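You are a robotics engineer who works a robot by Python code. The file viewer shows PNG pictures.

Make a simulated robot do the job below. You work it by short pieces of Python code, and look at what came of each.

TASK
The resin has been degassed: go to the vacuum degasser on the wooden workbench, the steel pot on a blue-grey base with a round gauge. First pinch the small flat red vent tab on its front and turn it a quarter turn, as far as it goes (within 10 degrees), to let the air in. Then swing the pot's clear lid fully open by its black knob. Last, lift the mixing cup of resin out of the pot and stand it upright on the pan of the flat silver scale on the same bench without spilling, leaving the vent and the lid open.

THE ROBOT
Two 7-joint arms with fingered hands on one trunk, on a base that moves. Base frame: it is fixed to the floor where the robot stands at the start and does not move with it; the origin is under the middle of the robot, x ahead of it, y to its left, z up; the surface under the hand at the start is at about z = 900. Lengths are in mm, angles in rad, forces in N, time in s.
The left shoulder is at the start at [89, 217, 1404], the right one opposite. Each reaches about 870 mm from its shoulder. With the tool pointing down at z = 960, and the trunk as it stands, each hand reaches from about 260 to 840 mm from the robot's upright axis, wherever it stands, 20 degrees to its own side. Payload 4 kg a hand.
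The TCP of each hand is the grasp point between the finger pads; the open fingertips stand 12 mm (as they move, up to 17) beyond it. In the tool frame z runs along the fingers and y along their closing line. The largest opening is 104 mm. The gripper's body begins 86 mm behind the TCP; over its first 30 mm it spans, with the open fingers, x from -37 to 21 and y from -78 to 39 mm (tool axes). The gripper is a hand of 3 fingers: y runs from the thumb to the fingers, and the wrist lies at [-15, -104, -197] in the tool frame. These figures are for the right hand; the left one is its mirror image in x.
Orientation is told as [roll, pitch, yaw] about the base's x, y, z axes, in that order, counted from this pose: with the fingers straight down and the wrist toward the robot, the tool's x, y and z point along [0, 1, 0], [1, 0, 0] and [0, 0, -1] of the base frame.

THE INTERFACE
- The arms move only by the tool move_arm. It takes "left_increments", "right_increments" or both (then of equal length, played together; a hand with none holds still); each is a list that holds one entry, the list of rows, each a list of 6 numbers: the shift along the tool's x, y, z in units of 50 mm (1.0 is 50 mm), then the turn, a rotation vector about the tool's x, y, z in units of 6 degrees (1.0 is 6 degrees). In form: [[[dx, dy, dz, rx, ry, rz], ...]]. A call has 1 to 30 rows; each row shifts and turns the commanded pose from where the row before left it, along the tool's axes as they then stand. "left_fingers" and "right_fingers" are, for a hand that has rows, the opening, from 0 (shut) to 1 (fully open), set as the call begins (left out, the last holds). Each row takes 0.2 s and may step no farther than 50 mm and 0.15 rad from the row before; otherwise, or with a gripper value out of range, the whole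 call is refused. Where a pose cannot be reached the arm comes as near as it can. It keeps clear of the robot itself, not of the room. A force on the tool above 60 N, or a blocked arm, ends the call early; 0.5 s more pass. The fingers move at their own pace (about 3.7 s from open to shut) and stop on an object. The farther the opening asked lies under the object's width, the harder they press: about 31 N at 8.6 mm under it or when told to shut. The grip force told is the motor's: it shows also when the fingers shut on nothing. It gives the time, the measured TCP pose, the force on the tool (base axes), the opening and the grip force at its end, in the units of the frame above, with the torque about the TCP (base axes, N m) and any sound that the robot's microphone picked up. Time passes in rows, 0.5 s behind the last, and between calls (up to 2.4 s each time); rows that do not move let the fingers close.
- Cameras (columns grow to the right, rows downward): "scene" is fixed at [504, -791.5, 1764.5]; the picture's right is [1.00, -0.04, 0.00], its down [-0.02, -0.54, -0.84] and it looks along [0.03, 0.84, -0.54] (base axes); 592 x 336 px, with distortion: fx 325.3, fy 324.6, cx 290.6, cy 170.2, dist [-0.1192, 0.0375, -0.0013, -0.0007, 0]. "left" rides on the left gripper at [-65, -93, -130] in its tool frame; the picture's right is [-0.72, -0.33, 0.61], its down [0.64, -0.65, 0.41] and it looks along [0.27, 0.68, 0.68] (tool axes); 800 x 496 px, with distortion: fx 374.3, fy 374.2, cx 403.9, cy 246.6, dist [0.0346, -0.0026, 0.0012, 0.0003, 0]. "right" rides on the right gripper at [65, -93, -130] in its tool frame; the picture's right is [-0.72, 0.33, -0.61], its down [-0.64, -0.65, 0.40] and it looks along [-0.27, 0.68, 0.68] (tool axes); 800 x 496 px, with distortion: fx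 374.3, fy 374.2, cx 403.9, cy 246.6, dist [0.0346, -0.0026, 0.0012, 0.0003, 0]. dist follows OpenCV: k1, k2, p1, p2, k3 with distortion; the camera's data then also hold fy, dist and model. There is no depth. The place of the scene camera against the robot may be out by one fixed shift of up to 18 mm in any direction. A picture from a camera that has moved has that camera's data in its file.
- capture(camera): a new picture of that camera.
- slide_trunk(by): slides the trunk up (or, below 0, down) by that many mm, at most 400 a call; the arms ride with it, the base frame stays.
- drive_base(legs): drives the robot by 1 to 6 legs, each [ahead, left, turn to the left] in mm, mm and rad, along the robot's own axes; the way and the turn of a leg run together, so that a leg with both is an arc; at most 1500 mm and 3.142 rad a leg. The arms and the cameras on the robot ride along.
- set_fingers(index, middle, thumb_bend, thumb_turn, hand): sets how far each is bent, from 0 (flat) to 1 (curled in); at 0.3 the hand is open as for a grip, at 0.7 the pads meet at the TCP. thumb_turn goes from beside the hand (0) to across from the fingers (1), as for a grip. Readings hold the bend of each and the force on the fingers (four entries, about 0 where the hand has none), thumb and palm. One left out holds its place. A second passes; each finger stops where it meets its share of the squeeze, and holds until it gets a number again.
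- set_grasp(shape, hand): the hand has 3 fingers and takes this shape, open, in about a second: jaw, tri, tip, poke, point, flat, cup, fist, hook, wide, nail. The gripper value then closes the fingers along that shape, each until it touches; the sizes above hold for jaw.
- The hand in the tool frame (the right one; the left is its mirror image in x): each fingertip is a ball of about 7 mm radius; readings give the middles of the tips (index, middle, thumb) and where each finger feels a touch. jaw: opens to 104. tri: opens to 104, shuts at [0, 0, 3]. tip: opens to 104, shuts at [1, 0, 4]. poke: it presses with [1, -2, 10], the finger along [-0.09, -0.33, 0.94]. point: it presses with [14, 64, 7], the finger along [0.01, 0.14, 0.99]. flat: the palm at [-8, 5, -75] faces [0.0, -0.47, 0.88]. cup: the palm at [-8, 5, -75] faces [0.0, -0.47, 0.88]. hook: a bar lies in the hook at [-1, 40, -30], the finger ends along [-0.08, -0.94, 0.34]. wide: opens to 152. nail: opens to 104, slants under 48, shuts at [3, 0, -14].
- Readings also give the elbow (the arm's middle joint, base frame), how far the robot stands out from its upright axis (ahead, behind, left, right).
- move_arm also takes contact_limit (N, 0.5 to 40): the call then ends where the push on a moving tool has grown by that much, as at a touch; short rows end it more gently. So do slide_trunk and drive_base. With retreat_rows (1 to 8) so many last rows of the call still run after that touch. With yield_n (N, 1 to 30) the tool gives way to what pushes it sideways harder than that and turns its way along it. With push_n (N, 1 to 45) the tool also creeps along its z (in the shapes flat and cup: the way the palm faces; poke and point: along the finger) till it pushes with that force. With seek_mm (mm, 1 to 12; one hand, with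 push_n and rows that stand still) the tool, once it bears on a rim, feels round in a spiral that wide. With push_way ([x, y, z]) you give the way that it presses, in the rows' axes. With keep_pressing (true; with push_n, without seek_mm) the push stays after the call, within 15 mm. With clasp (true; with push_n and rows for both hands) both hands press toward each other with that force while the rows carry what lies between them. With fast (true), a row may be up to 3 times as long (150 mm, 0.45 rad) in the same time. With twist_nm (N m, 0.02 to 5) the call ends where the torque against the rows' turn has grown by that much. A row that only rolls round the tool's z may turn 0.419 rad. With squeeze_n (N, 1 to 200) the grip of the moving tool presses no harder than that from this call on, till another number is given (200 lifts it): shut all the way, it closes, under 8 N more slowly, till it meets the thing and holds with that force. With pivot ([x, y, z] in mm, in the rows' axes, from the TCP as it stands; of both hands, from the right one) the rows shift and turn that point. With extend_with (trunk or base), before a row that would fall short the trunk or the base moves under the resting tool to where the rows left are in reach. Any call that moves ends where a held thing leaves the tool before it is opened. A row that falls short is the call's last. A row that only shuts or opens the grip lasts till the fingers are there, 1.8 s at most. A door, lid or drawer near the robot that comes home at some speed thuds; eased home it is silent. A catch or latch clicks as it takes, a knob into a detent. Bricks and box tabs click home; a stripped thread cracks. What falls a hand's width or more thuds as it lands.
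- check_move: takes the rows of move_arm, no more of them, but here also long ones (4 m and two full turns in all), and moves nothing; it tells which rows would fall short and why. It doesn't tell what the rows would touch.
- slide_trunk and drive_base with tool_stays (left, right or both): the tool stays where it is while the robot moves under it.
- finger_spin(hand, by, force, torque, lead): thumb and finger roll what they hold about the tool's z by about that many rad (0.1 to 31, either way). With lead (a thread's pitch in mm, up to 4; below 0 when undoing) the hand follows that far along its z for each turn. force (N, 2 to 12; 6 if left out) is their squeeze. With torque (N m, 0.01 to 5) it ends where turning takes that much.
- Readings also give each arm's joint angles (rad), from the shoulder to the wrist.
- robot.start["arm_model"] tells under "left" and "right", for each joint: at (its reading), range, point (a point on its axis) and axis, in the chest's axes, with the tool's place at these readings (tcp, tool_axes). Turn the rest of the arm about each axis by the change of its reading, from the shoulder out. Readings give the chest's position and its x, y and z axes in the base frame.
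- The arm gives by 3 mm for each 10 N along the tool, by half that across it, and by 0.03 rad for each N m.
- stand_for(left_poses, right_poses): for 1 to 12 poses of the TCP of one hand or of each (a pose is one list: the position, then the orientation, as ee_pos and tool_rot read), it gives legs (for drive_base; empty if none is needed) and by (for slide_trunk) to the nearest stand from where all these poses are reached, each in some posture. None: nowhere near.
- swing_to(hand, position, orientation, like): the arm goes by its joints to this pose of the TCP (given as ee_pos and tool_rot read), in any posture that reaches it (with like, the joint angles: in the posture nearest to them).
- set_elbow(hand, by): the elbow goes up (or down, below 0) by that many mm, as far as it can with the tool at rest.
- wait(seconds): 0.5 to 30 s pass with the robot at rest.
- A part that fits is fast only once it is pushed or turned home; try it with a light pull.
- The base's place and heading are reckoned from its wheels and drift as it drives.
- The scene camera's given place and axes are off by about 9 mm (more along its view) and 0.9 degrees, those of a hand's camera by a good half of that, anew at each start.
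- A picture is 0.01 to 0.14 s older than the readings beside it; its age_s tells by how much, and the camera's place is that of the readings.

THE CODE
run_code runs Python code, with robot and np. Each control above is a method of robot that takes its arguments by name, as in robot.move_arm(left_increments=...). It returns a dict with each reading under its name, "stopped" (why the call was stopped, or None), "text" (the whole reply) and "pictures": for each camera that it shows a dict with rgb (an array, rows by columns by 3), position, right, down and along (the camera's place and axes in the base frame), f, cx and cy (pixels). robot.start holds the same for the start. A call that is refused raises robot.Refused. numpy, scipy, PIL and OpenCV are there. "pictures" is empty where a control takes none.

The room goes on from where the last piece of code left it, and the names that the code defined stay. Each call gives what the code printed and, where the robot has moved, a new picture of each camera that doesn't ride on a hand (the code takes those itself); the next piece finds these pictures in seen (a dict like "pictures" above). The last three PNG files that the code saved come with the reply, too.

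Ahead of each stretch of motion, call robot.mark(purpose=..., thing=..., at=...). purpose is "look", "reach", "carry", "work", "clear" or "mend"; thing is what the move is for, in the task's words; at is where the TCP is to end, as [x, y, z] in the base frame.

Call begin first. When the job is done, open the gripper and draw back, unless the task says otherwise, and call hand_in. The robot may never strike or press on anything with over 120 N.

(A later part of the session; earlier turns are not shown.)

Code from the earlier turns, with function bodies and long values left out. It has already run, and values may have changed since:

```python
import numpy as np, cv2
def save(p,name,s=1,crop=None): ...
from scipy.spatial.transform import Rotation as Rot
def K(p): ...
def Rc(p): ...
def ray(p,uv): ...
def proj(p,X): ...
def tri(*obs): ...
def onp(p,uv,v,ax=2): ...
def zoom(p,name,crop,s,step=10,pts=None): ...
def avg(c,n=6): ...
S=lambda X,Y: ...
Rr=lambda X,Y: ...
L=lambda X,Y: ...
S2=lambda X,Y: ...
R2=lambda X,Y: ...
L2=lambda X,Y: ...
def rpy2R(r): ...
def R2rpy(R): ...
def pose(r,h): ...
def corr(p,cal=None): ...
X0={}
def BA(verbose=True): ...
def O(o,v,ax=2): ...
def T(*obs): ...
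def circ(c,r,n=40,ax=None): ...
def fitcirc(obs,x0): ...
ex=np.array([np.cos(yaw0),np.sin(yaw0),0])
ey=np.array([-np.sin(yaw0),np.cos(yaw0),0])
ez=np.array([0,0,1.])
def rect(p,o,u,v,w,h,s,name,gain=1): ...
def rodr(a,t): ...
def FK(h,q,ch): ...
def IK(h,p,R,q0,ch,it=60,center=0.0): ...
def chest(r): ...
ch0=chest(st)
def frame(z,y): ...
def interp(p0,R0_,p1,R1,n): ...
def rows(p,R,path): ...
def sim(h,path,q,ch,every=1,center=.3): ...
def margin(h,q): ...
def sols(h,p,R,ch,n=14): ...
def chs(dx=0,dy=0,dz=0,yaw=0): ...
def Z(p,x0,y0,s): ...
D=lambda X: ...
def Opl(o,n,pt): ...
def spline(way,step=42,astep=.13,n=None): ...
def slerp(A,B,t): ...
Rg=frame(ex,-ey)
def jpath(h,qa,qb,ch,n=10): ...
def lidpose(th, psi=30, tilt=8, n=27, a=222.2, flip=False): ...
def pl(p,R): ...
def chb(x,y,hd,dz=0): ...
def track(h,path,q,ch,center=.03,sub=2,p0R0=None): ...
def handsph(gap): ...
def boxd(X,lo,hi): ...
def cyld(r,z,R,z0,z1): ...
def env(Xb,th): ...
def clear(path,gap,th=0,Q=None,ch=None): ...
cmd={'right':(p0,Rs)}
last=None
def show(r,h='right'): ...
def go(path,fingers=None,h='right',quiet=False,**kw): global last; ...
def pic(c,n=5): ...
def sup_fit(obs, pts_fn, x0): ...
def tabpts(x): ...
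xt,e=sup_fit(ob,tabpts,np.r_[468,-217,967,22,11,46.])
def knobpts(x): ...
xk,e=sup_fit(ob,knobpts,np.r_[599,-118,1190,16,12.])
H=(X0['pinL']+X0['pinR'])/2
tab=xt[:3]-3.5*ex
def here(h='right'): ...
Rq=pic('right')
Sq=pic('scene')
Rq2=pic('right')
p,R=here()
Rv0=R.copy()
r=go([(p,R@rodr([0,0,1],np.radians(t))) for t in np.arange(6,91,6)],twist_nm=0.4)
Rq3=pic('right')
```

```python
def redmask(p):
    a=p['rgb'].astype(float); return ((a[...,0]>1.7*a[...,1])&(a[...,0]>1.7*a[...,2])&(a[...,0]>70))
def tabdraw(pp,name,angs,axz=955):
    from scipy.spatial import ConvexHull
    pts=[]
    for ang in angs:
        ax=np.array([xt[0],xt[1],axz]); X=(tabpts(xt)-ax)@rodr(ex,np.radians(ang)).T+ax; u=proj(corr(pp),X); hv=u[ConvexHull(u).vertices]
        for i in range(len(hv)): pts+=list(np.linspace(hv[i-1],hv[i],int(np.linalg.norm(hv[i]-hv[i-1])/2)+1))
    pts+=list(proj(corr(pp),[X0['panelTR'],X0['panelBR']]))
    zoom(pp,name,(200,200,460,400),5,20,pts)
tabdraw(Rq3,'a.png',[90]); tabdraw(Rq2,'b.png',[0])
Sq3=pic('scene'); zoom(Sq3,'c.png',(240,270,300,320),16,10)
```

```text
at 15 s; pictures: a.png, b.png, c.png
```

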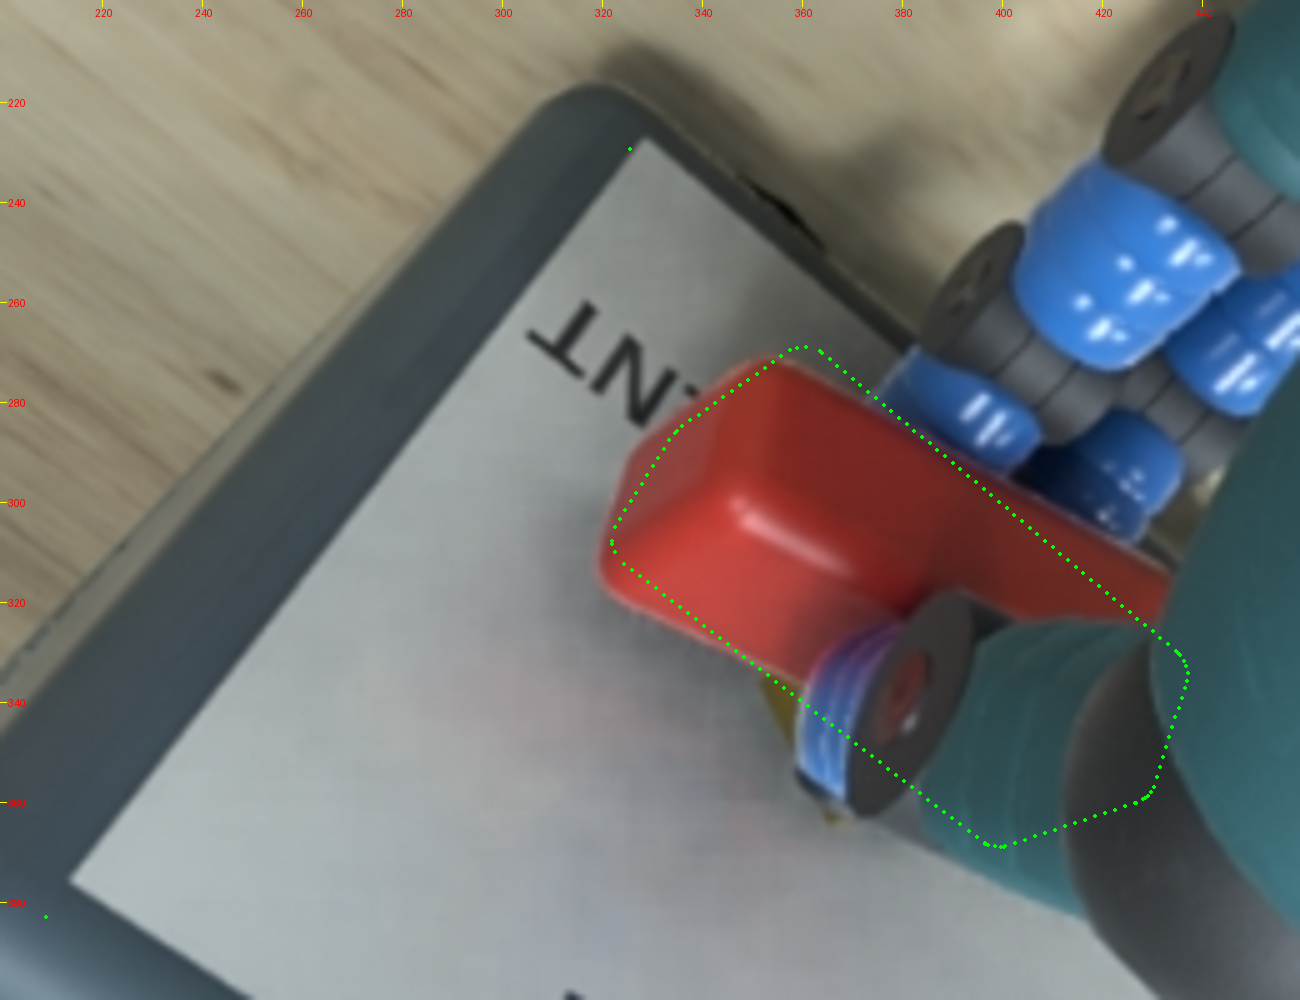

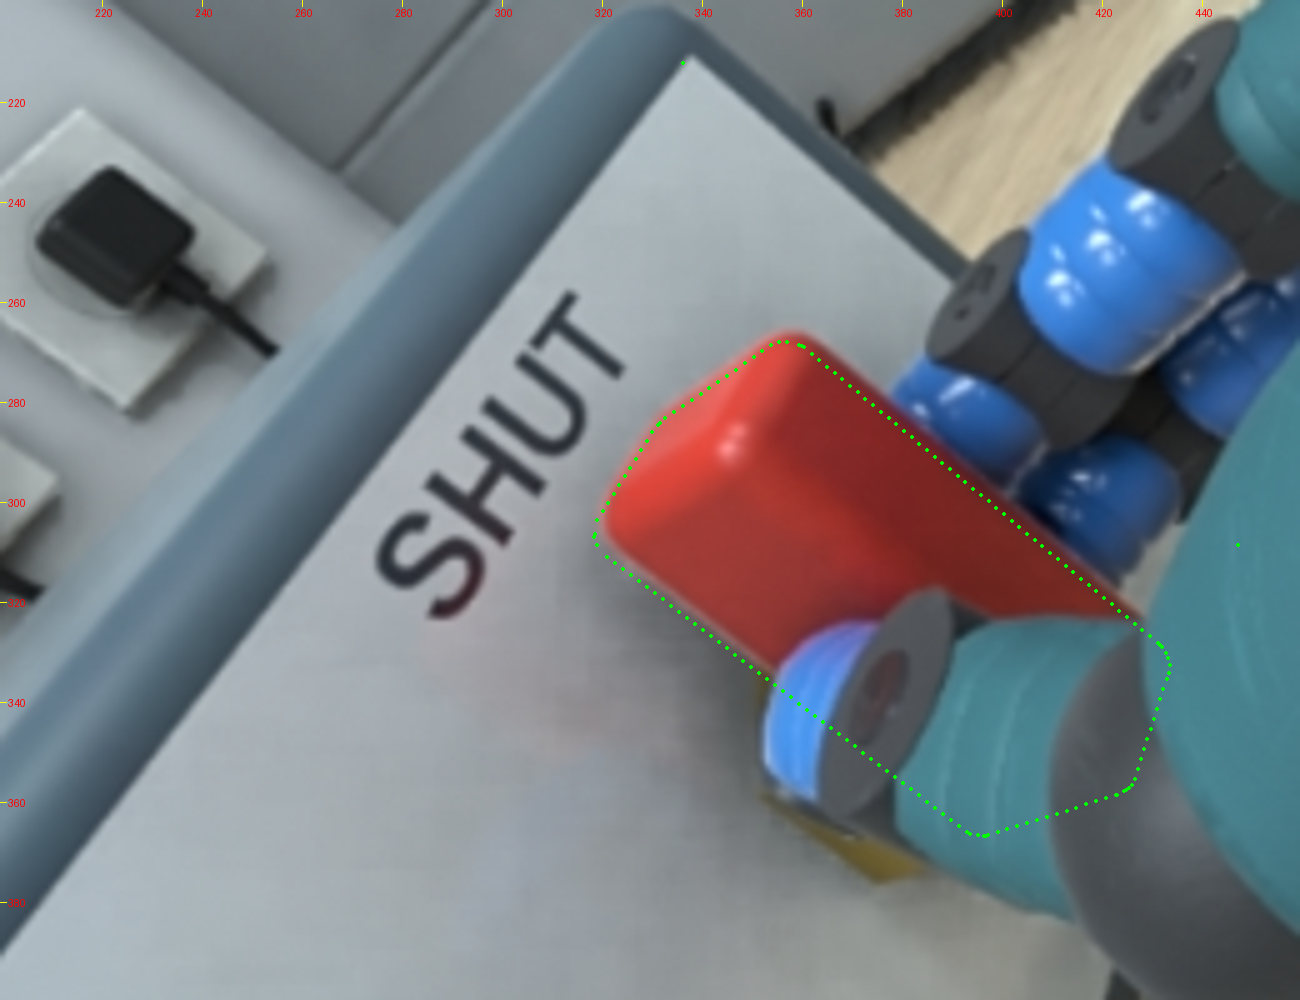

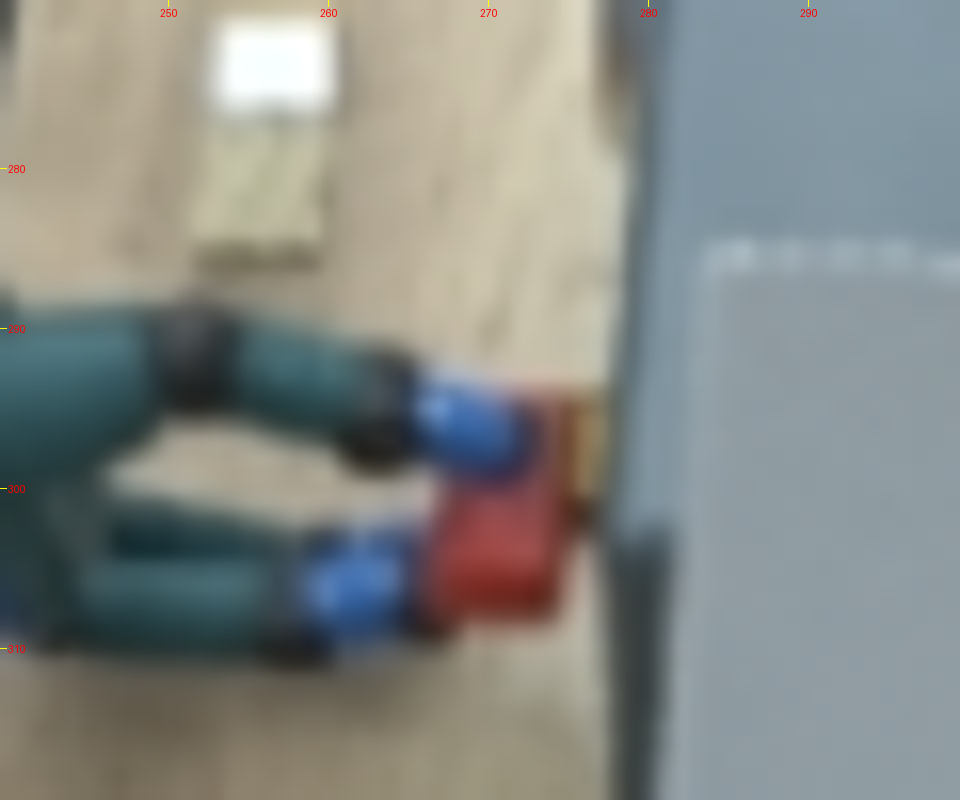

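```python
pc,Rc_=cmd['right']
r=go(interp(pc,Rc_,pc-10.5*ey-12*ez,Rc_@rodr([0,0,1],np.radians(16)),6),twist_nm=0.4)
print(np.degrees(Rot.from_matrix(Rv0.T@pose(r,'right')[1]).as_rotvec()))
Rq4=pic('right'); tabdraw(Rq4,'a.png',[90]); zoom(Rq4,'b.png',(0,0,800,496),1.8,50)
```

```text
stopped None t 16.9
  ee_pos [466.7, -228.2, 953.2]
  tool_rot [-1.565, 1.291, 1.481]
  contact_force [0.5, 0.9, 1.2]
  torque [-0.08, 0.08, 0.06]
  finger_gap 9.0
  gripper_force 31.2
  finger forces [17.2, 11.9, 0.0, 0.1, 30.5, 0.0]
  fingertips [[6.8, 8.1, 4.1], [-9.1, 14.4, 4.5], [-2.6, -13.4, 2.2]]
  joint angles [-0.272, 0.644, -0.552, 2.077, -0.3, -0.719, -1.925]
  elbow [5.5, -401.9, 1114.6]
  right_touch [[6.4, 4.9, 4.3], [-9.9, 10.4, 4.0], [-2.2, -9.8, 1.6]]
  right joints allow a turn about the tool's z of [6.109, -2.269]
  base [-4.3, 2.8, -0.004] chest [3.0, -0.2, 1376.3] out [680.0, 306.0, 425.0, 481.0]
  err [0.8 0.7 0.8] [ 0.   0.4 -0. ]
[ -0.367  -0.263 105.973]
at 17 s; pictures: scene, a.png, b.png
```

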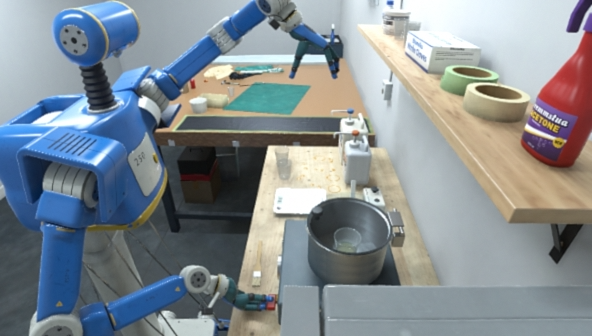

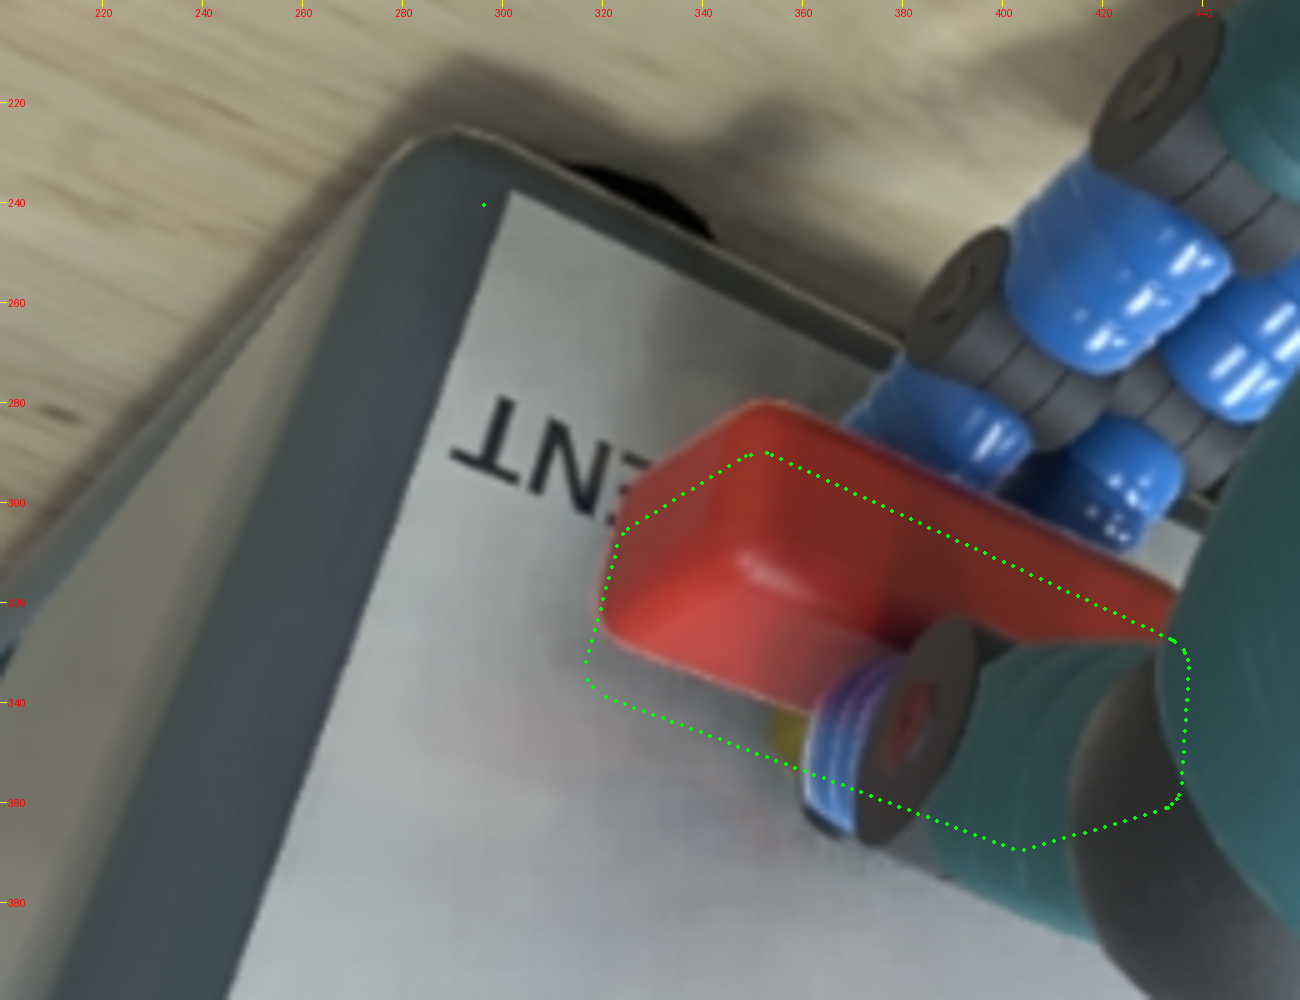

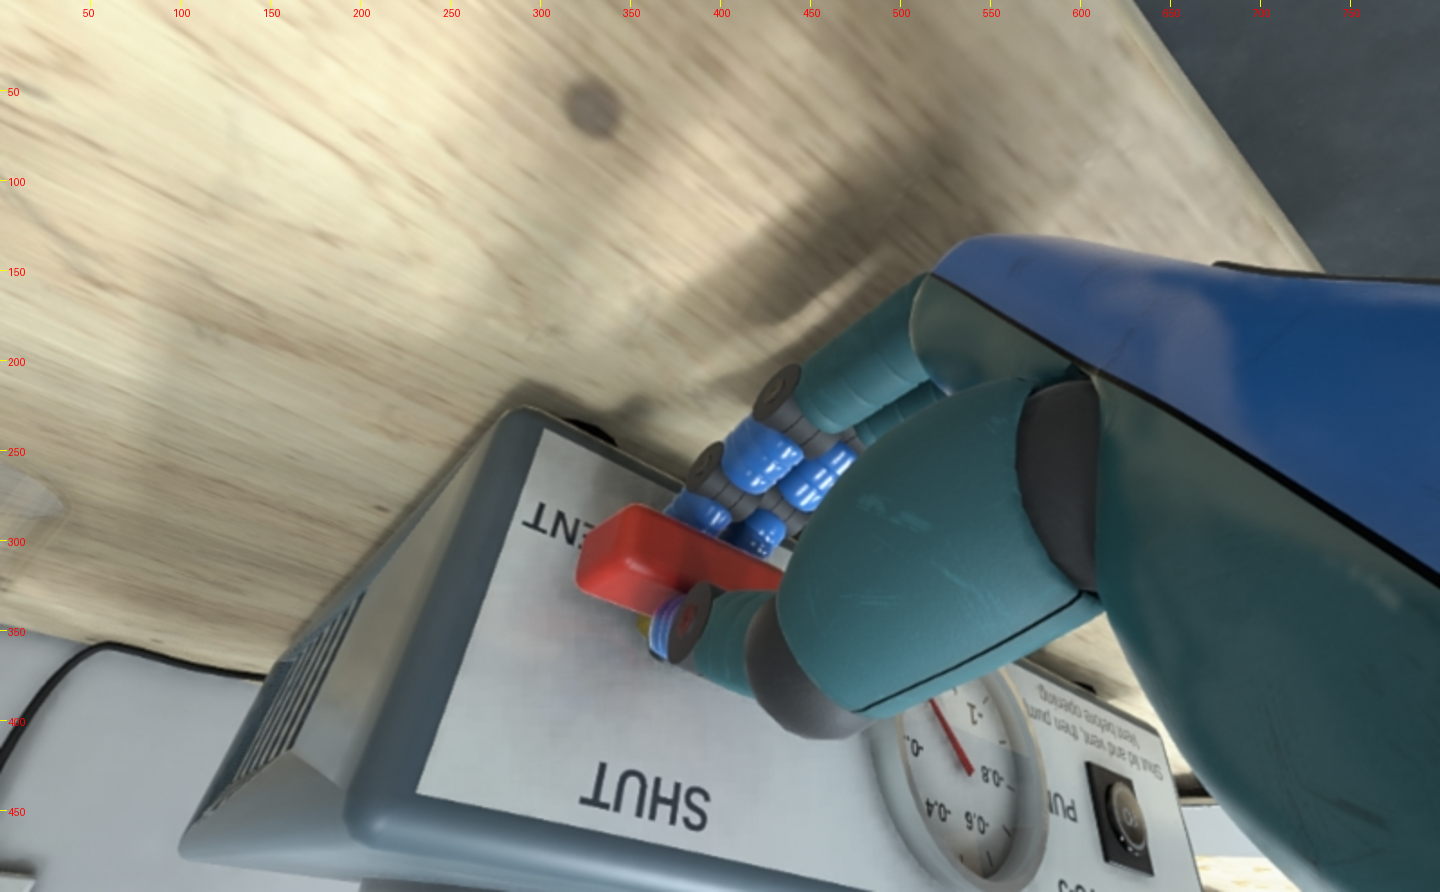

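```python
z4=Z(Rq4,200,200,5)
def ang(o1,o2,pt):
    d=Opl(o1,ex,pt)-Opl(o2,ex,pt); return np.degrees(np.arctan2(-d@ey,d@ez))
print('tab',ang(z4(790,403),z4(1175,592),xt[:3]-10*ex),ang(z4(625,645),z4(810,714),xt[:3]+10*ex),'panel edge',ang(z4(511,190),z4(885,372),X0['panelBR']))
def tonow(stand,path,now=(-4.3,2.7,-.004)):
    Q=rodr(ez,now[2]-stand[2]); return [(Q@(p-[stand[0],stand[1],0])+[now[0],now[1],0],Q@R) for p,R in path]
KA=-(xk[:3]-H)@ex; KN=xk[2]-H[2]; print(KA,KN,(xk[:3]-H)@ey)
def lidpose(th,psi=30,tilt=3,back=0,up=0):
    ps,tl=np.radians([psi,tilt]); z=(np.cos(ps)*ey+np.sin(ps)*ex)*np.cos(tl)-np.sin(tl)*ez; y=-np.cos(ps)*ex+np.sin(ps)*ey
    R=frame(z,y); p=-KA*ex+(KN-2+up)*ez-(2.5+back)*R[:,2]; Q=rodr(ey,np.radians(th)); return H+Q@p,Q@R
p,R=here(); qn=last['right_joint angles']
for stand in [(75,-225,1.047),(95,-205,1.15),(110,-190,1.3),(95,-260,1.2)]:
  for psi in [25,38]:
    arc=[lidpose(0,psi,3,65,35)]+[lidpose(t,psi) for t in range(0,116,10)]+[lidpose(115,psi)]
    an=tonow(stand,arc)
    way=[(p-50*ex+3*ez,R),(p-110*ex+70*ez-40*ey,slerp(R,an[0][1],.25))]+an
    print(stand,psi,an[0][0].round(),robot.check_move(right_increments=[rows(p,R,way)])['text'].split('\n')[0][:260])
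for th in [105,110,115]:
    r_=robot.stand_for(right_poses=[pl(*lidpose(th,30,0))]); print(th,r_['legs'],r_['by'])
```

```text
tab 90.60558983487589 89.25901322000601 panel edge 89.35161079068156
222.39061473551817 30.3853519397087 -0.9716189134960861
(75, -225, 1.047) 25 [ 280. -401. 1229.] every row is in reach
(75, -225, 1.047) 38 [ 282. -386. 1229.] right hand would fall short: row 3, 16 (row 3: joint 1, 4 at its end (1 is at the shoulder); short by 133.0 mm and 0.506 rad; no clear posture reaches the last pose from here; it does with the base 0.0 mm ahead and -100.0 to the left; it does with the tool tur
(95, -205, 1.15) 25 [ 211. -418. 1229.] every row is in reach
(95, -205, 1.15) 38 [ 214. -403. 1229.] right hand would fall short: row 3, 4, 5, 6, 7, 8, 9 (row 3: joint 1, 4 at its end (1 is at the shoulder); short by 186.0 mm and 0.628 rad; another posture of the arm reaches the last pose; with extend_with the robot looks for a place from which the rows are i
(110, -190, 1.3) 25 [ 127. -435. 1229.] right hand would fall short: row 10, 11, 12, 13, 14, 15, 16 (row 10: joint 6, 7 at its end (1 is at the shoulder); short by 29.0 mm and 0.122 rad; another posture of the arm reaches the last pose; with extend_with the robot looks for a place from which the row
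(110, -190, 1.3) 38 [ 133. -421. 1229.] right hand would fall short: row 3, 4, 5, 6, 7, 8, 9, 10, 11, 12, 13, 14, 15, 16 (row 3: joint 1, 4 at its end (1 is at the shoulder); short by 245.0 mm and 0.716 rad; another posture of the arm reaches the last pose; with extend_with the robot looks for a pla
(95, -260, 1.2) 25 [ 241. -408. 1229.] every row is in reach
(95, -260, 1.2) 38 [ 245. -394. 1229.] right hand would fall short: row 3, 4 (row 3: joint 4 at its end (1 is at the shoulder); short by 184.0 mm and 0.681 rad; another posture of the arm reaches the last pose; with extend_with the robot looks for a place from which the rows are in reach)
105 [[75.0, -225.0, 0.0], [0.0, 0.0, 1.047]] 0.0
110 None None
115 None None
at 17 s; pictures: scene
```

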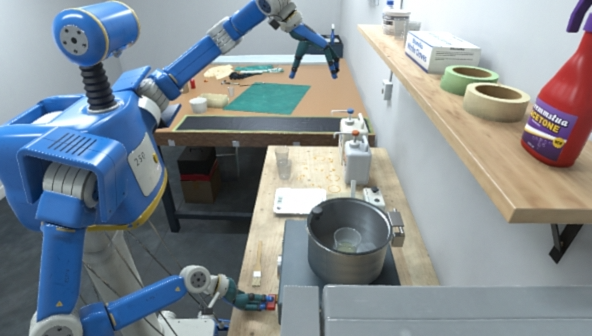

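```python
stand=(88,-225,1.12); PSI=25
now=tuple(last['robot x, y, heading'])
arc=[lidpose(0,PSI,0,70,35),lidpose(0,PSI,0,35,8)]+[lidpose(t,PSI,0) for t in range(0,116,5)]
an=tonow(stand,arc,now)
p,R=here(); Rb=R@rodr([0,0,1],np.radians(-6))
out1=[(p+0.5*ez,R@rodr([0,0,1],np.radians(-t))) for t in (0,2,4,6)]+interp(p+.5*ez,Rb,p-30*ex+2*ez,Rb,2)
out2=spline([out1[-1],(p-85*ex+70*ez-35*ey,slerp(Rb,an[0][1],.22)),an[0]],36,.11)
Q,E=track('right',out1+out2+an,qn,ch0,.2)
n=len(out1+out2)
for i in list(range(5,n,2))+list(range(n,len(E),3)): print(i,Q[i+1].round(2),E[i].round(3),FK('right',Q[i+1],ch0)[2][3].round() if i<n else D(FK('right',Q[i+1],chb(*stand))[2][3]))
print(n,an[0][0],clear(out1+out2,30,0,Q,ch0))
print(robot.check_move(right_increments=[rows(p,R,out1[3:]+out2+an[2::3]+an[-1:])])['text'])
print(clear(arc[:3],60,0,Q[n:],chb(*stand)))
for k in [22,23,24,25]: print((k-2)*5,clear(arc[k:k+1],32,(k-2)*5,Q[n+k:],chb(*stand)))
# ride
def arcleg(now,st_):
    dth=st_[2]-now[2]; d=rodr(ez,-now[2])@[st_[0]-now[0],st_[1]-now[1],0]
    V=np.array([[np.sin(dth),-(1-np.cos(dth))],[1-np.cos(dth),np.sin(dth)]])/dth
    return list(np.linalg.solve(V,d[:2]))+[dth],d
leg,d=arcleg(now,stand); print(leg,d)
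ride=[]
for t in np.linspace(.02,1,20):
    a=leg[2]*t; V=np.array([[np.sin(a),-(1-np.cos(a))],[1-np.cos(a),np.sin(a)]])/a; xy=np.array(now[:2])+V@np.array(leg[:2])*t
    ride+=tonow(now,an[:1],(xy[0],xy[1],now[2]+a))
print(clear(ride,60))
```

```text
5 [-0.27  0.72 -0.66  2.13 -0.44 -0.84 -1.83] 0.0 [   6. -419. 1127.]
7 [-0.45  0.9  -0.54  2.34 -0.37 -0.69 -1.65] 0.0 [ -36. -460. 1182.]
9 [-0.72  1.04 -0.32  2.47 -0.36 -0.45 -1.41] 0.0 [ -83. -482. 1250.]
11 [-1.05  1.04  0.01  2.47 -0.33 -0.11 -1.21] 0.087 [-138. -470. 1312.]
13 [-1.11  0.95  0.3   2.47 -0.25  0.25 -1.04] 0.258 [-160. -453. 1316.]
15 [-1.11  0.7   0.53  2.46 -0.42  0.64 -0.62] 0.41 [-196. -399. 1283.]
17 [-1.11  0.44  0.73  2.36 -0.57  0.98 -0.15] 0.138 [-221. -330. 1253.]
19 [-1.11  0.36  0.84  2.32 -0.57  1.11  0.03] 0.002 [-510.4 -468.8 1246.5]
22 [-0.91  0.48  0.75  2.25 -0.68  0.97  0.2 ] 0.0 [-446.4 -443.4 1207.5]
25 [-0.9   0.58  0.89  2.25 -0.56  0.92  0.55] 0.0 [-415.8 -445.6 1222.2]
28 [-0.86  0.7   1.    2.17 -0.47  0.9   0.89] 0.0 [-377.  -439.5 1235.9]
31 [-0.8   0.83  1.06  2.02 -0.41  0.89  1.19] 0.0 [-336.1 -426.3 1251.5]
34 [-0.74  0.96  1.07  1.81 -0.36  0.91  1.44] 0.0 [-297.5 -406.7 1268.6]
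37 [-0.66  1.09  1.01  1.55 -0.32  0.96  1.65] 0.0 [-262.3 -381.1 1286.2]
40 [-0.54  1.22  0.89  1.25 -0.27  1.04  1.82] 0.0 [-230.2 -348.  1303.9]
43 [-0.31  1.34  0.64  0.89 -0.21  1.17  1.97] 0.0 [-199.6 -300.6 1319.9]
19 [ 239.384 -408.287 1225.358] {'bench': (1, 0), 'base': (13, 0), 'pot': (124, 3), 'wall': (517, 0), 'shelf': (582, 18), 'cab': (270, 17), 'brk': (609, 18), 'lid': (203, 3), 'knob': (252, 3)}
every row is in reach
right fingertips at the last pose, as now bent (base frame): [[431.0, -729.0, 1362.0], [439.0, -744.0, 1360.0], [421.0, -734.0, 1340.0]]
{'bench': (201, 2), 'base': (88, 2), 'pot': (24, 2), 'wall': (343, 2), 'shelf': (294, 0), 'cab': (58, 2), 'brk': (328, 0), 'lid': (8, 2), 'knob': (13, 2)}
100 {'bench': (338, 0), 'base': (269, 0), 'pot': (193, 0), 'wall': (51, 0), 'shelf': (62, 0), 'cab': (54, 0), 'brk': (27, 0), 'lid': (8, 0), 'knob': (-1, 0)}
105 {'bench': (343, 0), 'base': (267, 0), 'pot': (186, 0), 'wall': (34, 0), 'shelf': (69, 0), 'cab': (69, 0), 'brk': (21, 0), 'lid': (8, 0), 'knob': (-1, 0)}
110 {'bench': (348, 0), 'base': (263, 0), 'pot': (177, 0), 'wall': (18, 0), 'shelf': (78, 0), 'cab': (87, 0), 'brk': (17, 0), 'lid': (8, 0), 'knob': (-1, 0)}
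115 {'bench': (352, 0), 'base': (258, 0), 'pot': (165, 0), 'wall': (2, 0), 'shelf': (89, 0), 'cab': (110, 0), 'brk': (14, 0), 'lid': (8, 0), 'knob': (-1, 0)}
[np.float64(-44.630998481268556), np.float64(-255.34939827292874), 1.124] [  93.21  -227.429    0.   ]
{'bench': (236, 8), 'base': (134, 19), 'pot': (66, 19), 'wall': (372, 19), 'shelf': (293, 19), 'cab': (45, 14), 'brk': (328, 19), 'lid': (50, 19), 'knob': (59, 19)}
at 17 s; pictures: scene
```

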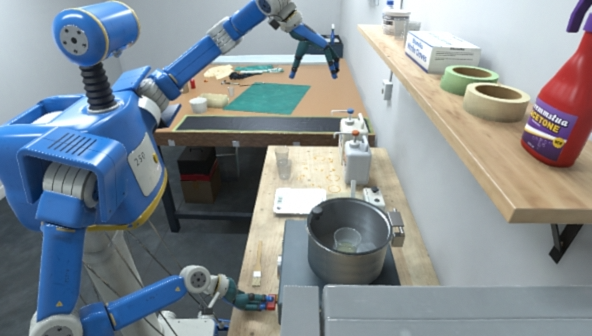

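```python
stand=(80,-215,1.05)
arc=[lidpose(0,PSI,0,85,45),lidpose(0,PSI,0,40,10)]+[lidpose(t,PSI,0) for t in range(0,116,5)]
leg,d=arcleg(now,stand); print(leg,arc[0][0])
def ridepath(leg,now,pose_,n=16):
    o=[]
    for t in np.arange(1,n+1)/n:
        a=leg[2]*t; V=np.array([[np.sin(a),-(1-np.cos(a))],[1-np.cos(a),np.sin(a)]])/a; xy=np.array(now[:2])+rodr(ez,now[2])[:2,:2]@V@np.array(leg[:2])*t
        o.append((xy[0],xy[1],now[2]+a))
    return o,[tonow(s,[pose_],now)[0] for s in o]
sts,rp=ridepath(leg,now,arc[0])
for f,rv in [(.25,[0,0,0]),(.25,[0,.3,0]),(.25,[0,-.3,0])]:
    out2=spline([out1[-1],(p-60*ex+85*ez,Rot.from_rotvec(rv).as_matrix()@slerp(Rb,arc[0][1],f)),arc[0]],34,.11)
    Q,E=track('right',out1+out2+rp+tonow(stand,arc,now),qn,ch0,.2); n=len(out1+out2); print(rv,n,E.max())
    for i in list(range(6,n,2)): print(i,Q[i+1].round(2),D(FK('right',Q[i+1],ch0)[2][3]))
    for i in range(0,16,5): print('drive',Q[n+i+1].round(2),D(FK('right',Q[n+i+1],chb(*sts[i]))[2][3]))
    for i in [2,8,14,20,24,25]: print('lid',(i-2)*5,Q[n+16+i+1].round(2),D(FK('right',Q[n+16+i+1],chb(*stand))[2][3]))
    print(clear(out2,50,0,Q[6:],ch0))
    print(robot.check_move(right_increments=[rows(p,R,out1[5:]+out2+rp[2::3]+tonow(stand,arc,now)[2::4]+tonow(stand,arc,now)[-1:])])['text'].split('\n')[0][:200])
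```

```text
[np.float64(-37.466189809273565), np.float64(-241.83129119565953), 1.054] [ 556.43  -195.795 1235.358]
[0, 0, 0] 22 0.000985571299459386
6 [-0.27  0.85 -0.65  2.24 -0.28 -0.81 -1.82] [-778.9 -384.7 1154.3]
8 [-0.26  1.13 -0.6   2.39  0.03 -0.68 -1.75] [-755.6 -437.2 1224.2]
10 [-0.2   1.42 -0.56  2.45  0.33 -0.42 -1.68] [-722.5 -467.7 1310.2]
12 [ 0.22  1.72 -0.93  2.41  0.72 -0.05 -1.75] [-674.2 -466.9 1403.9]
14 [ 1.23  1.77 -1.91  2.3   0.2   0.32 -1.06] [-640.2 -451.6 1452.7]
16 [ 1.28  1.7  -1.86  2.11  0.13  0.64 -0.82] [-618.  -445.1 1450.4]
18 [ 1.26  1.58 -1.77  1.88  0.17  0.94 -0.7 ] [-582.1 -432.6 1436.7]
20 [ 1.24  1.41 -1.68  1.61  0.23  1.23 -0.58] [-539.5 -410.6 1413.7]
drive [ 1.18  1.41 -1.61  1.53  0.28  1.33 -0.53] [-512.9 -408.  1404.3]
drive [ 0.91  1.82 -1.54  1.86  0.43  1.2  -0.74] [-462.3 -440.4 1450.2]
drive [ 0.66  2.17 -1.67  2.13  0.67  1.26 -1.11] [-387.3 -411.5 1520.7]
drive [ 0.43  2.36 -1.97  2.33  0.78  1.47 -1.5 ] [-290.8 -323.7 1568.7]
lid 0 [ 0.49  2.14 -1.79  2.24  0.97  1.28 -1.5 ] [-242.2 -310.2 1514.8]
lid 30 [ 0.45  2.41 -1.58  2.2   1.04  1.42 -0.65] [-299.7 -317.3 1582.7]
lid 60 [ 0.51  2.39 -1.47  1.87  1.14  1.44  0.2 ] [-295.6 -319.5 1577. ]
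lid 90 [ 0.53  2.12 -1.39  1.34  1.15  1.4   0.98] [-237.  -299.9 1516. ]
lid 110 [ 0.52  1.82 -1.31  0.84  1.05  1.4   1.52] [-193.6 -264.8 1437.8]
lid 115 [ 0.54  1.71 -1.29  0.66  0.99  1.41  1.68] [-184.1 -248.3 1409.5]
{'bench': (20, 0), 'base': (52, 0), 'pot': (72, 14), 'wall': (379, 15), 'shelf': (290, 15), 'cab': (81, 15), 'brk': (327, 15), 'lid': (55, 14), 'knob': (74, 15)}
every row is in reach
[0, 0.3, 0] 23 4.790887583498371e-06
6 [-0.25  0.83 -0.66  2.23 -0.24 -0.89 -1.85] [-771.9 -379.7 1148.3]
8 [-0.17  1.05 -0.63  2.38  0.16 -0.92 -1.83] [-736.9 -422.7 1199.4]
10 [-0.06  1.28 -0.59  2.44  0.6  -0.83 -1.84] [-701.9 -453.4 1266.6]
12 [ 0.07  1.51 -0.61  2.4   1.16 -0.6  -2.05] [-676.3 -466.5 1340.7]
14 [ 0.15  1.59 -0.58  2.28  1.89 -0.56 -2.61] [-668.7 -466.9 1368.4]
16 [ 0.1   1.44 -0.39  2.11  2.23 -0.81 -2.9 ] [-667.9 -462.9 1327. ]
18 [ 0.17  1.23 -0.28  1.91  2.34 -1.08 -2.95] [-648.7 -442.5 1267.7]
20 [ 0.3   1.02 -0.23  1.69  2.4  -1.32 -2.95] [-610.6 -405.9 1222.4]
22 [ 0.47  0.84 -0.18  1.43  2.45 -1.53 -2.93] [-560.7 -358.6 1200.7]
drive [ 0.37  0.85 -0.09  1.5   2.43 -1.5  -2.9 ] [-560.  -368.6 1192.5]
drive [-0.08  0.78  0.38  1.83  2.33 -1.41 -2.77] [-542.7 -397.2 1154.7]
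drive [-0.43  0.5   0.79  2.11  2.24 -1.42 -2.67] [-531.8 -394.6 1125.3]
drive [-0.65  0.11  1.14  2.33  2.26 -1.5  -2.65] [-536.  -368.5 1119.7]
lid 0 [-0.46  0.13  0.95  2.22  2.   -1.44 -2.68] [-498.2 -317.8 1087.2]
lid 30 [-0.37  0.44  1.08  2.19  2.16 -1.26 -1.91] [-398.3 -333.3 1113.8]
lid 60 [-0.21  0.75  1.11  1.86  2.19 -1.21 -1.35] [-301.2 -313.6 1161.9]
lid 90 [-0.    0.98  1.03  1.33  2.17 -1.27 -1.01] [-234.6 -273.8 1217.8]
lid 110 [ 0.21  1.13  0.92  0.83  2.13 -1.38 -0.91] [-198.9 -235.5 1267.3]
lid 115 [ 0.3   1.18  0.88  0.65  2.1  -1.42 -0.91] [-189.4 -222.5 1287.4]
{'bench': (14, 0), 'base': (50, 0), 'pot': (65, 14), 'wall': (379, 16), 'shelf': (290, 16), 'cab': (95, 15), 'brk': (327, 16), 'lid': (50, 14), 'knob': (74, 16)}
every row is in reach
[0, -0.3, 0] 24 6.057250982429602e-06
6 [-0.31  0.81 -0.64  2.2  -0.42 -0.73 -1.78] [-792.7 -377.7 1149.7]
8 [-0.41  0.97 -0.56  2.29 -0.42 -0.47 -1.64] [-805.  -412.8 1194.4]
10 [-0.47  1.12 -0.44  2.34 -0.37 -0.22 -1.51] [-803.5 -439.  1238.4]
12 [-0.44  1.3  -0.36  2.34 -0.24  0.   -1.35] [-773.9 -461.6 1287.3]
14 [-0.31  1.48 -0.37  2.29 -0.1   0.22 -1.18] [-731.1 -472.3 1335.1]
16 [-0.03  1.59 -0.53  2.19 -0.06  0.45 -0.95] [-689.8 -470.6 1366.5]
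18 [ 0.25  1.57 -0.69  2.04 -0.13  0.7  -0.66] [-655.9 -463.8 1364.4]
20 [ 0.47  1.45 -0.77  1.84 -0.18  0.96 -0.42] [-617.6 -450.3 1343.3]
22 [ 0.64  1.3  -0.82  1.59 -0.17  1.22 -0.24] [-571.5 -424.7 1319.7]
drive [ 0.64  1.29 -0.81  1.52 -0.11  1.31 -0.2 ] [-542.  -421.5 1318.1]
drive [ 0.08  1.75 -0.61  1.84  0.32  1.15 -0.61] [-478.6 -457.7 1416.9]
drive [-0.14  2.23 -1.    2.12  0.88  1.41 -1.26] [-359.3 -361.2 1547.3]
drive [-0.12  2.32 -1.55  2.33  0.92  1.64 -1.64] [-257.9 -266.3 1569.5]
lid 0 [ 0.03  2.13 -1.38  2.24  1.06  1.36 -1.56] [-232.9 -285.2 1521.2]
lid 30 [ 0.16  2.43 -1.39  2.2   1.13  1.53 -0.71] [-289.9 -280.6 1596.4]
lid 60 [ 0.35  2.4  -1.38  1.87  1.21  1.51  0.17] [-292.5 -300.8 1587.3]
lid 90 [ 0.41  2.13 -1.31  1.34  1.19  1.42  0.97] [-236.4 -295.  1519.4]
lid 110 [ 0.44  1.82 -1.21  0.84  1.03  1.39  1.53] [-193.9 -266.6 1435.9]
lid 115 [ 0.48  1.71 -1.19  0.66  0.95  1.4   1.69] [-184.5 -250.7 1406.9]
{'bench': (17, 0), 'base': (53, 0), 'pot': (74, 16), 'wall': (379, 17), 'shelf': (290, 17), 'cab': (82, 17), 'brk': (327, 17), 'lid': (57, 16), 'knob': (74, 17)}
Traceback (most recent call last):
  File "code30", line 19, in <module>
    print(robot.check_move(right_increments=[rows(p,R,out1[5:]+out2+rp[2::3]+tonow(stand,arc,now)[2::4]+tonow(stand,arc,now)[-1:])])['text'].split('\n')[0][:200])
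          ~~~~~~~~~~~~~~~~^^^^^^^^^^^^^^^^^^^^^^^^^^^^^^^^^^^^^^^^^^^^^^^^^^^^^^^^^^^^^^^^^^^^^^^^^^^^^^^^^^^^^^^^^^^^^^^^^^^^^^^^^^
Refused: the rows must be a list of 1 to 30 entries
at 17 s; pictures: scene
```

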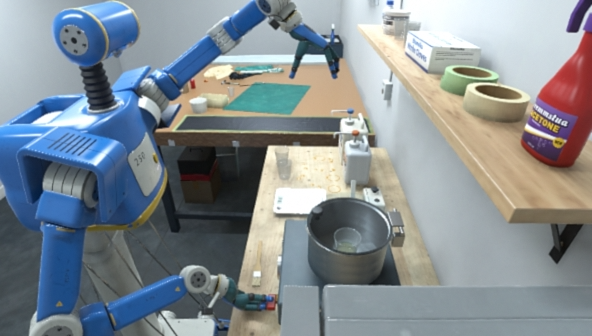

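```python
p,R=here()
out1=[(p+0.8*ez,R@rodr([0,0,1],np.radians(-t))) for t in (0,1,3,6)]+interp(p+.8*ez,Rb,p-32*ex+3*ez,Rb,2)
out2=spline([out1[-1],(p-55*ex+90*ez,Rot.from_rotvec([0,.38,0]).as_matrix()@slerp(Rb,arc[0][1],.25)),arc[0]],34,.12)
Q,E=track('right',out1+out2,qn,ch0,.2); print(Q[-1],E.max(),len(out2),clear(out2,60,0,Q[6:],ch0))
c=robot.check_move(right_increments=[rows(p,R,out1[5:]+out2+rp[3::4]+tonow(stand,arc,now)[2::6])])['text']; print(c)
assert c.startswith('every')
robot.mark(purpose='clear',thing='red vent tab',at=[float(v) for v in out1[-1][0]])
r=go(out1,.26)
Rq5=pic('right'); zoom(Rq5,'a.png',(0,0,800,496),1.8,50)
```

```text
[ 0.465  0.819 -0.159  1.43   2.427 -1.542 -2.911] 3.193977691493615e-08 16 {'bench': (13, 0), 'base': (50, 0), 'pot': (63, 13), 'wall': (379, 15), 'shelf': (290, 15), 'cab': (96, 14), 'brk': (327, 15), 'lid': (48, 13), 'knob': (76, 15)}
every row is in reach
right fingertips at the last pose, as now bent (base frame): [[437.0, -622.0, 1392.0], [446.0, -636.0, 1397.0], [431.0, -636.0, 1373.0]]
stopped None t 19.7
  ee_pos [434.2, -224.9, 955.7]
  tool_rot [-1.59, 1.401, 1.453]
  contact_force [-0.5, 0.2, 1.0]
  torque [-0.02, -0.03, -0.02]
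  finger_gap 27.5
  gripper_force 0.1
  finger forces [0.0, 0.1, 0.0, 0.0, 0.1, 0.1]
  fingertips [[5.9, 20.0, 4.1], [-11.7, 20.9, 4.3], [-0.3, -21.4, 2.7]]
  joint angles [-0.353, 0.625, -0.576, 2.142, -0.429, -0.794, -1.965]
  elbow [-20.7, -397.5, 1116.3]
  right joints allow a turn about the tool's z of [6.283, -2.094]
  base [-4.3, 2.7, -0.004] chest [2.7, -0.1, 1376.1] out [680.0, 306.0, 425.0, 472.0]
  err [-0.6  0.3 -0.5] [-0.3 -0.2 -0.2]
at 20 s; pictures: scene, a.png
```

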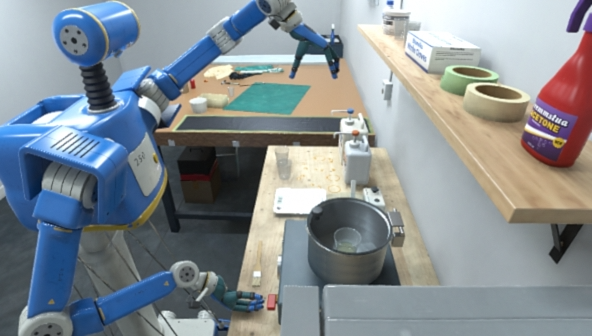

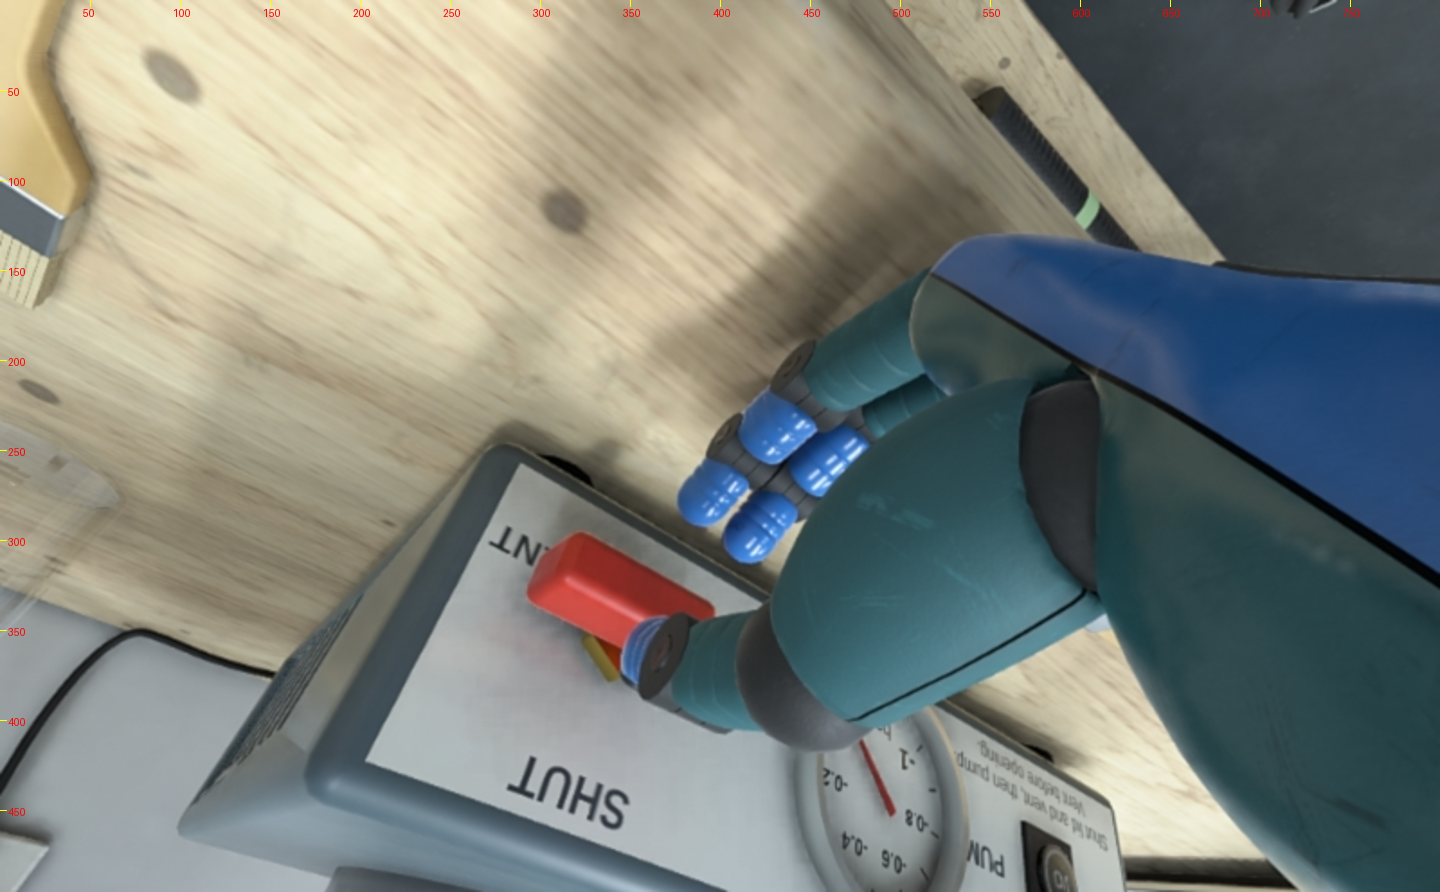

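```python
z5=Z(Rq5,0,0,1.8)
print('tab',ang(z5(588,534),z5(708,603),xt[:3]-10*ex))
for z in [150,200,250,300]: print(z,D(O(z5(1020,0),z)),D(O(z5(1222,260),z)))
print('edge',D(O(z5(850,0),895)),D(O(z5(1090,238),895)))
robot.mark(purpose='reach',thing="lid's black knob",at=[float(v) for v in arc[2][0]])
r=go(out2,.55)
Rk=pic('right'); Sk=pic('scene'); rk=r
zoom(Rk,'a.png',(0,0,800,496),1.8,50,proj(corr(Rk),np.array([xk[:3]]+[X0[k] for k in ['pinR','pinL','baseFL']])))
```

```text
tab 90.70515580696795
150 [-390.5   77.2  150. ] [-391.2  521.6  150. ]
200 [-396.8   61.8  200. ] [-397.6  480.9  200. ]
250 [-403.2   46.3  250. ] [-403.9  440.1  250. ]
300 [-409.7   30.8  300. ] [-410.2  399.4  300. ]
edge [-467.6 -173.7  895. ] [-471.5 -106.6  895. ]
stopped None t 24.0
  ee_pos [555.6, -195.8, 1234.4]
  tool_rot [-1.568, 0.005, 2.61]
  contact_force [0.0, 0.0, -0.4]
  torque [-0.01, 0.02, -0.01]
  finger_gap 55.4
  gripper_force 0.1
  finger forces [0.0, 0.0, 0.0, 0.0, 0.0, 0.0]
  fingertips [[6.4, 34.8, 3.8], [-11.3, 35.3, 3.5], [-0.5, -36.5, 2.8]]
  joint angles [0.44, 0.721, -0.035, 1.459, 2.309, -1.602, -2.834]
  elbow [232.7, -422.4, 1174.2]
  right joints allow a turn about the tool's z of [3.491, -0.524]
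  base [-4.3, 2.7, -0.004] chest [4.0, -2.0, 1375.9] out [681.0, 305.0, 425.0, 496.0]
  err [-0.8 -0.  -1. ] [-0.3 -0.2 -0. ]
at 24 s; pictures: scene, a.png
```

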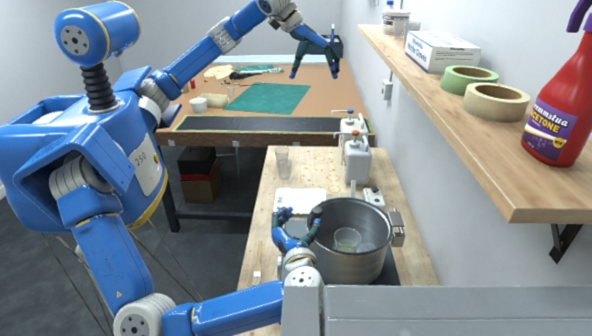

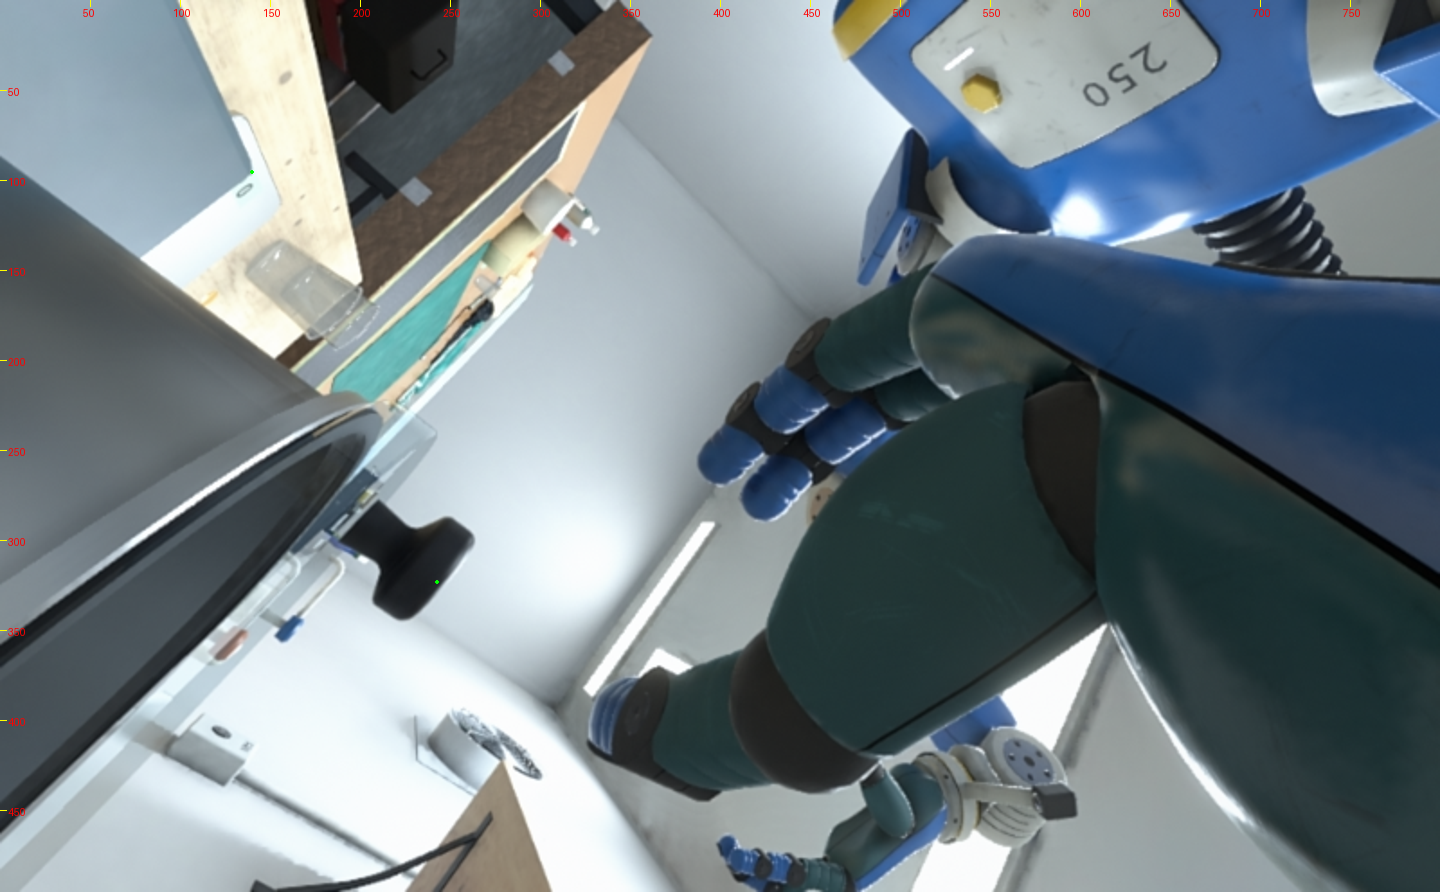

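```python
zoom(Rk,'a.png',(110,190,470,440),4,20)
p,R=pose(rk,'right')
zoom(Sk,'b.png',(255,190,345,290),10,10,proj(corr(Sk),p+np.array(rk['right_fingertips'])@R.T))
Lk=pic('left'); zoom(Lk,'c.png',(0,0,800,496),1.5,50)
```

```text
at 24 s; pictures: a.png, b.png, c.png
```

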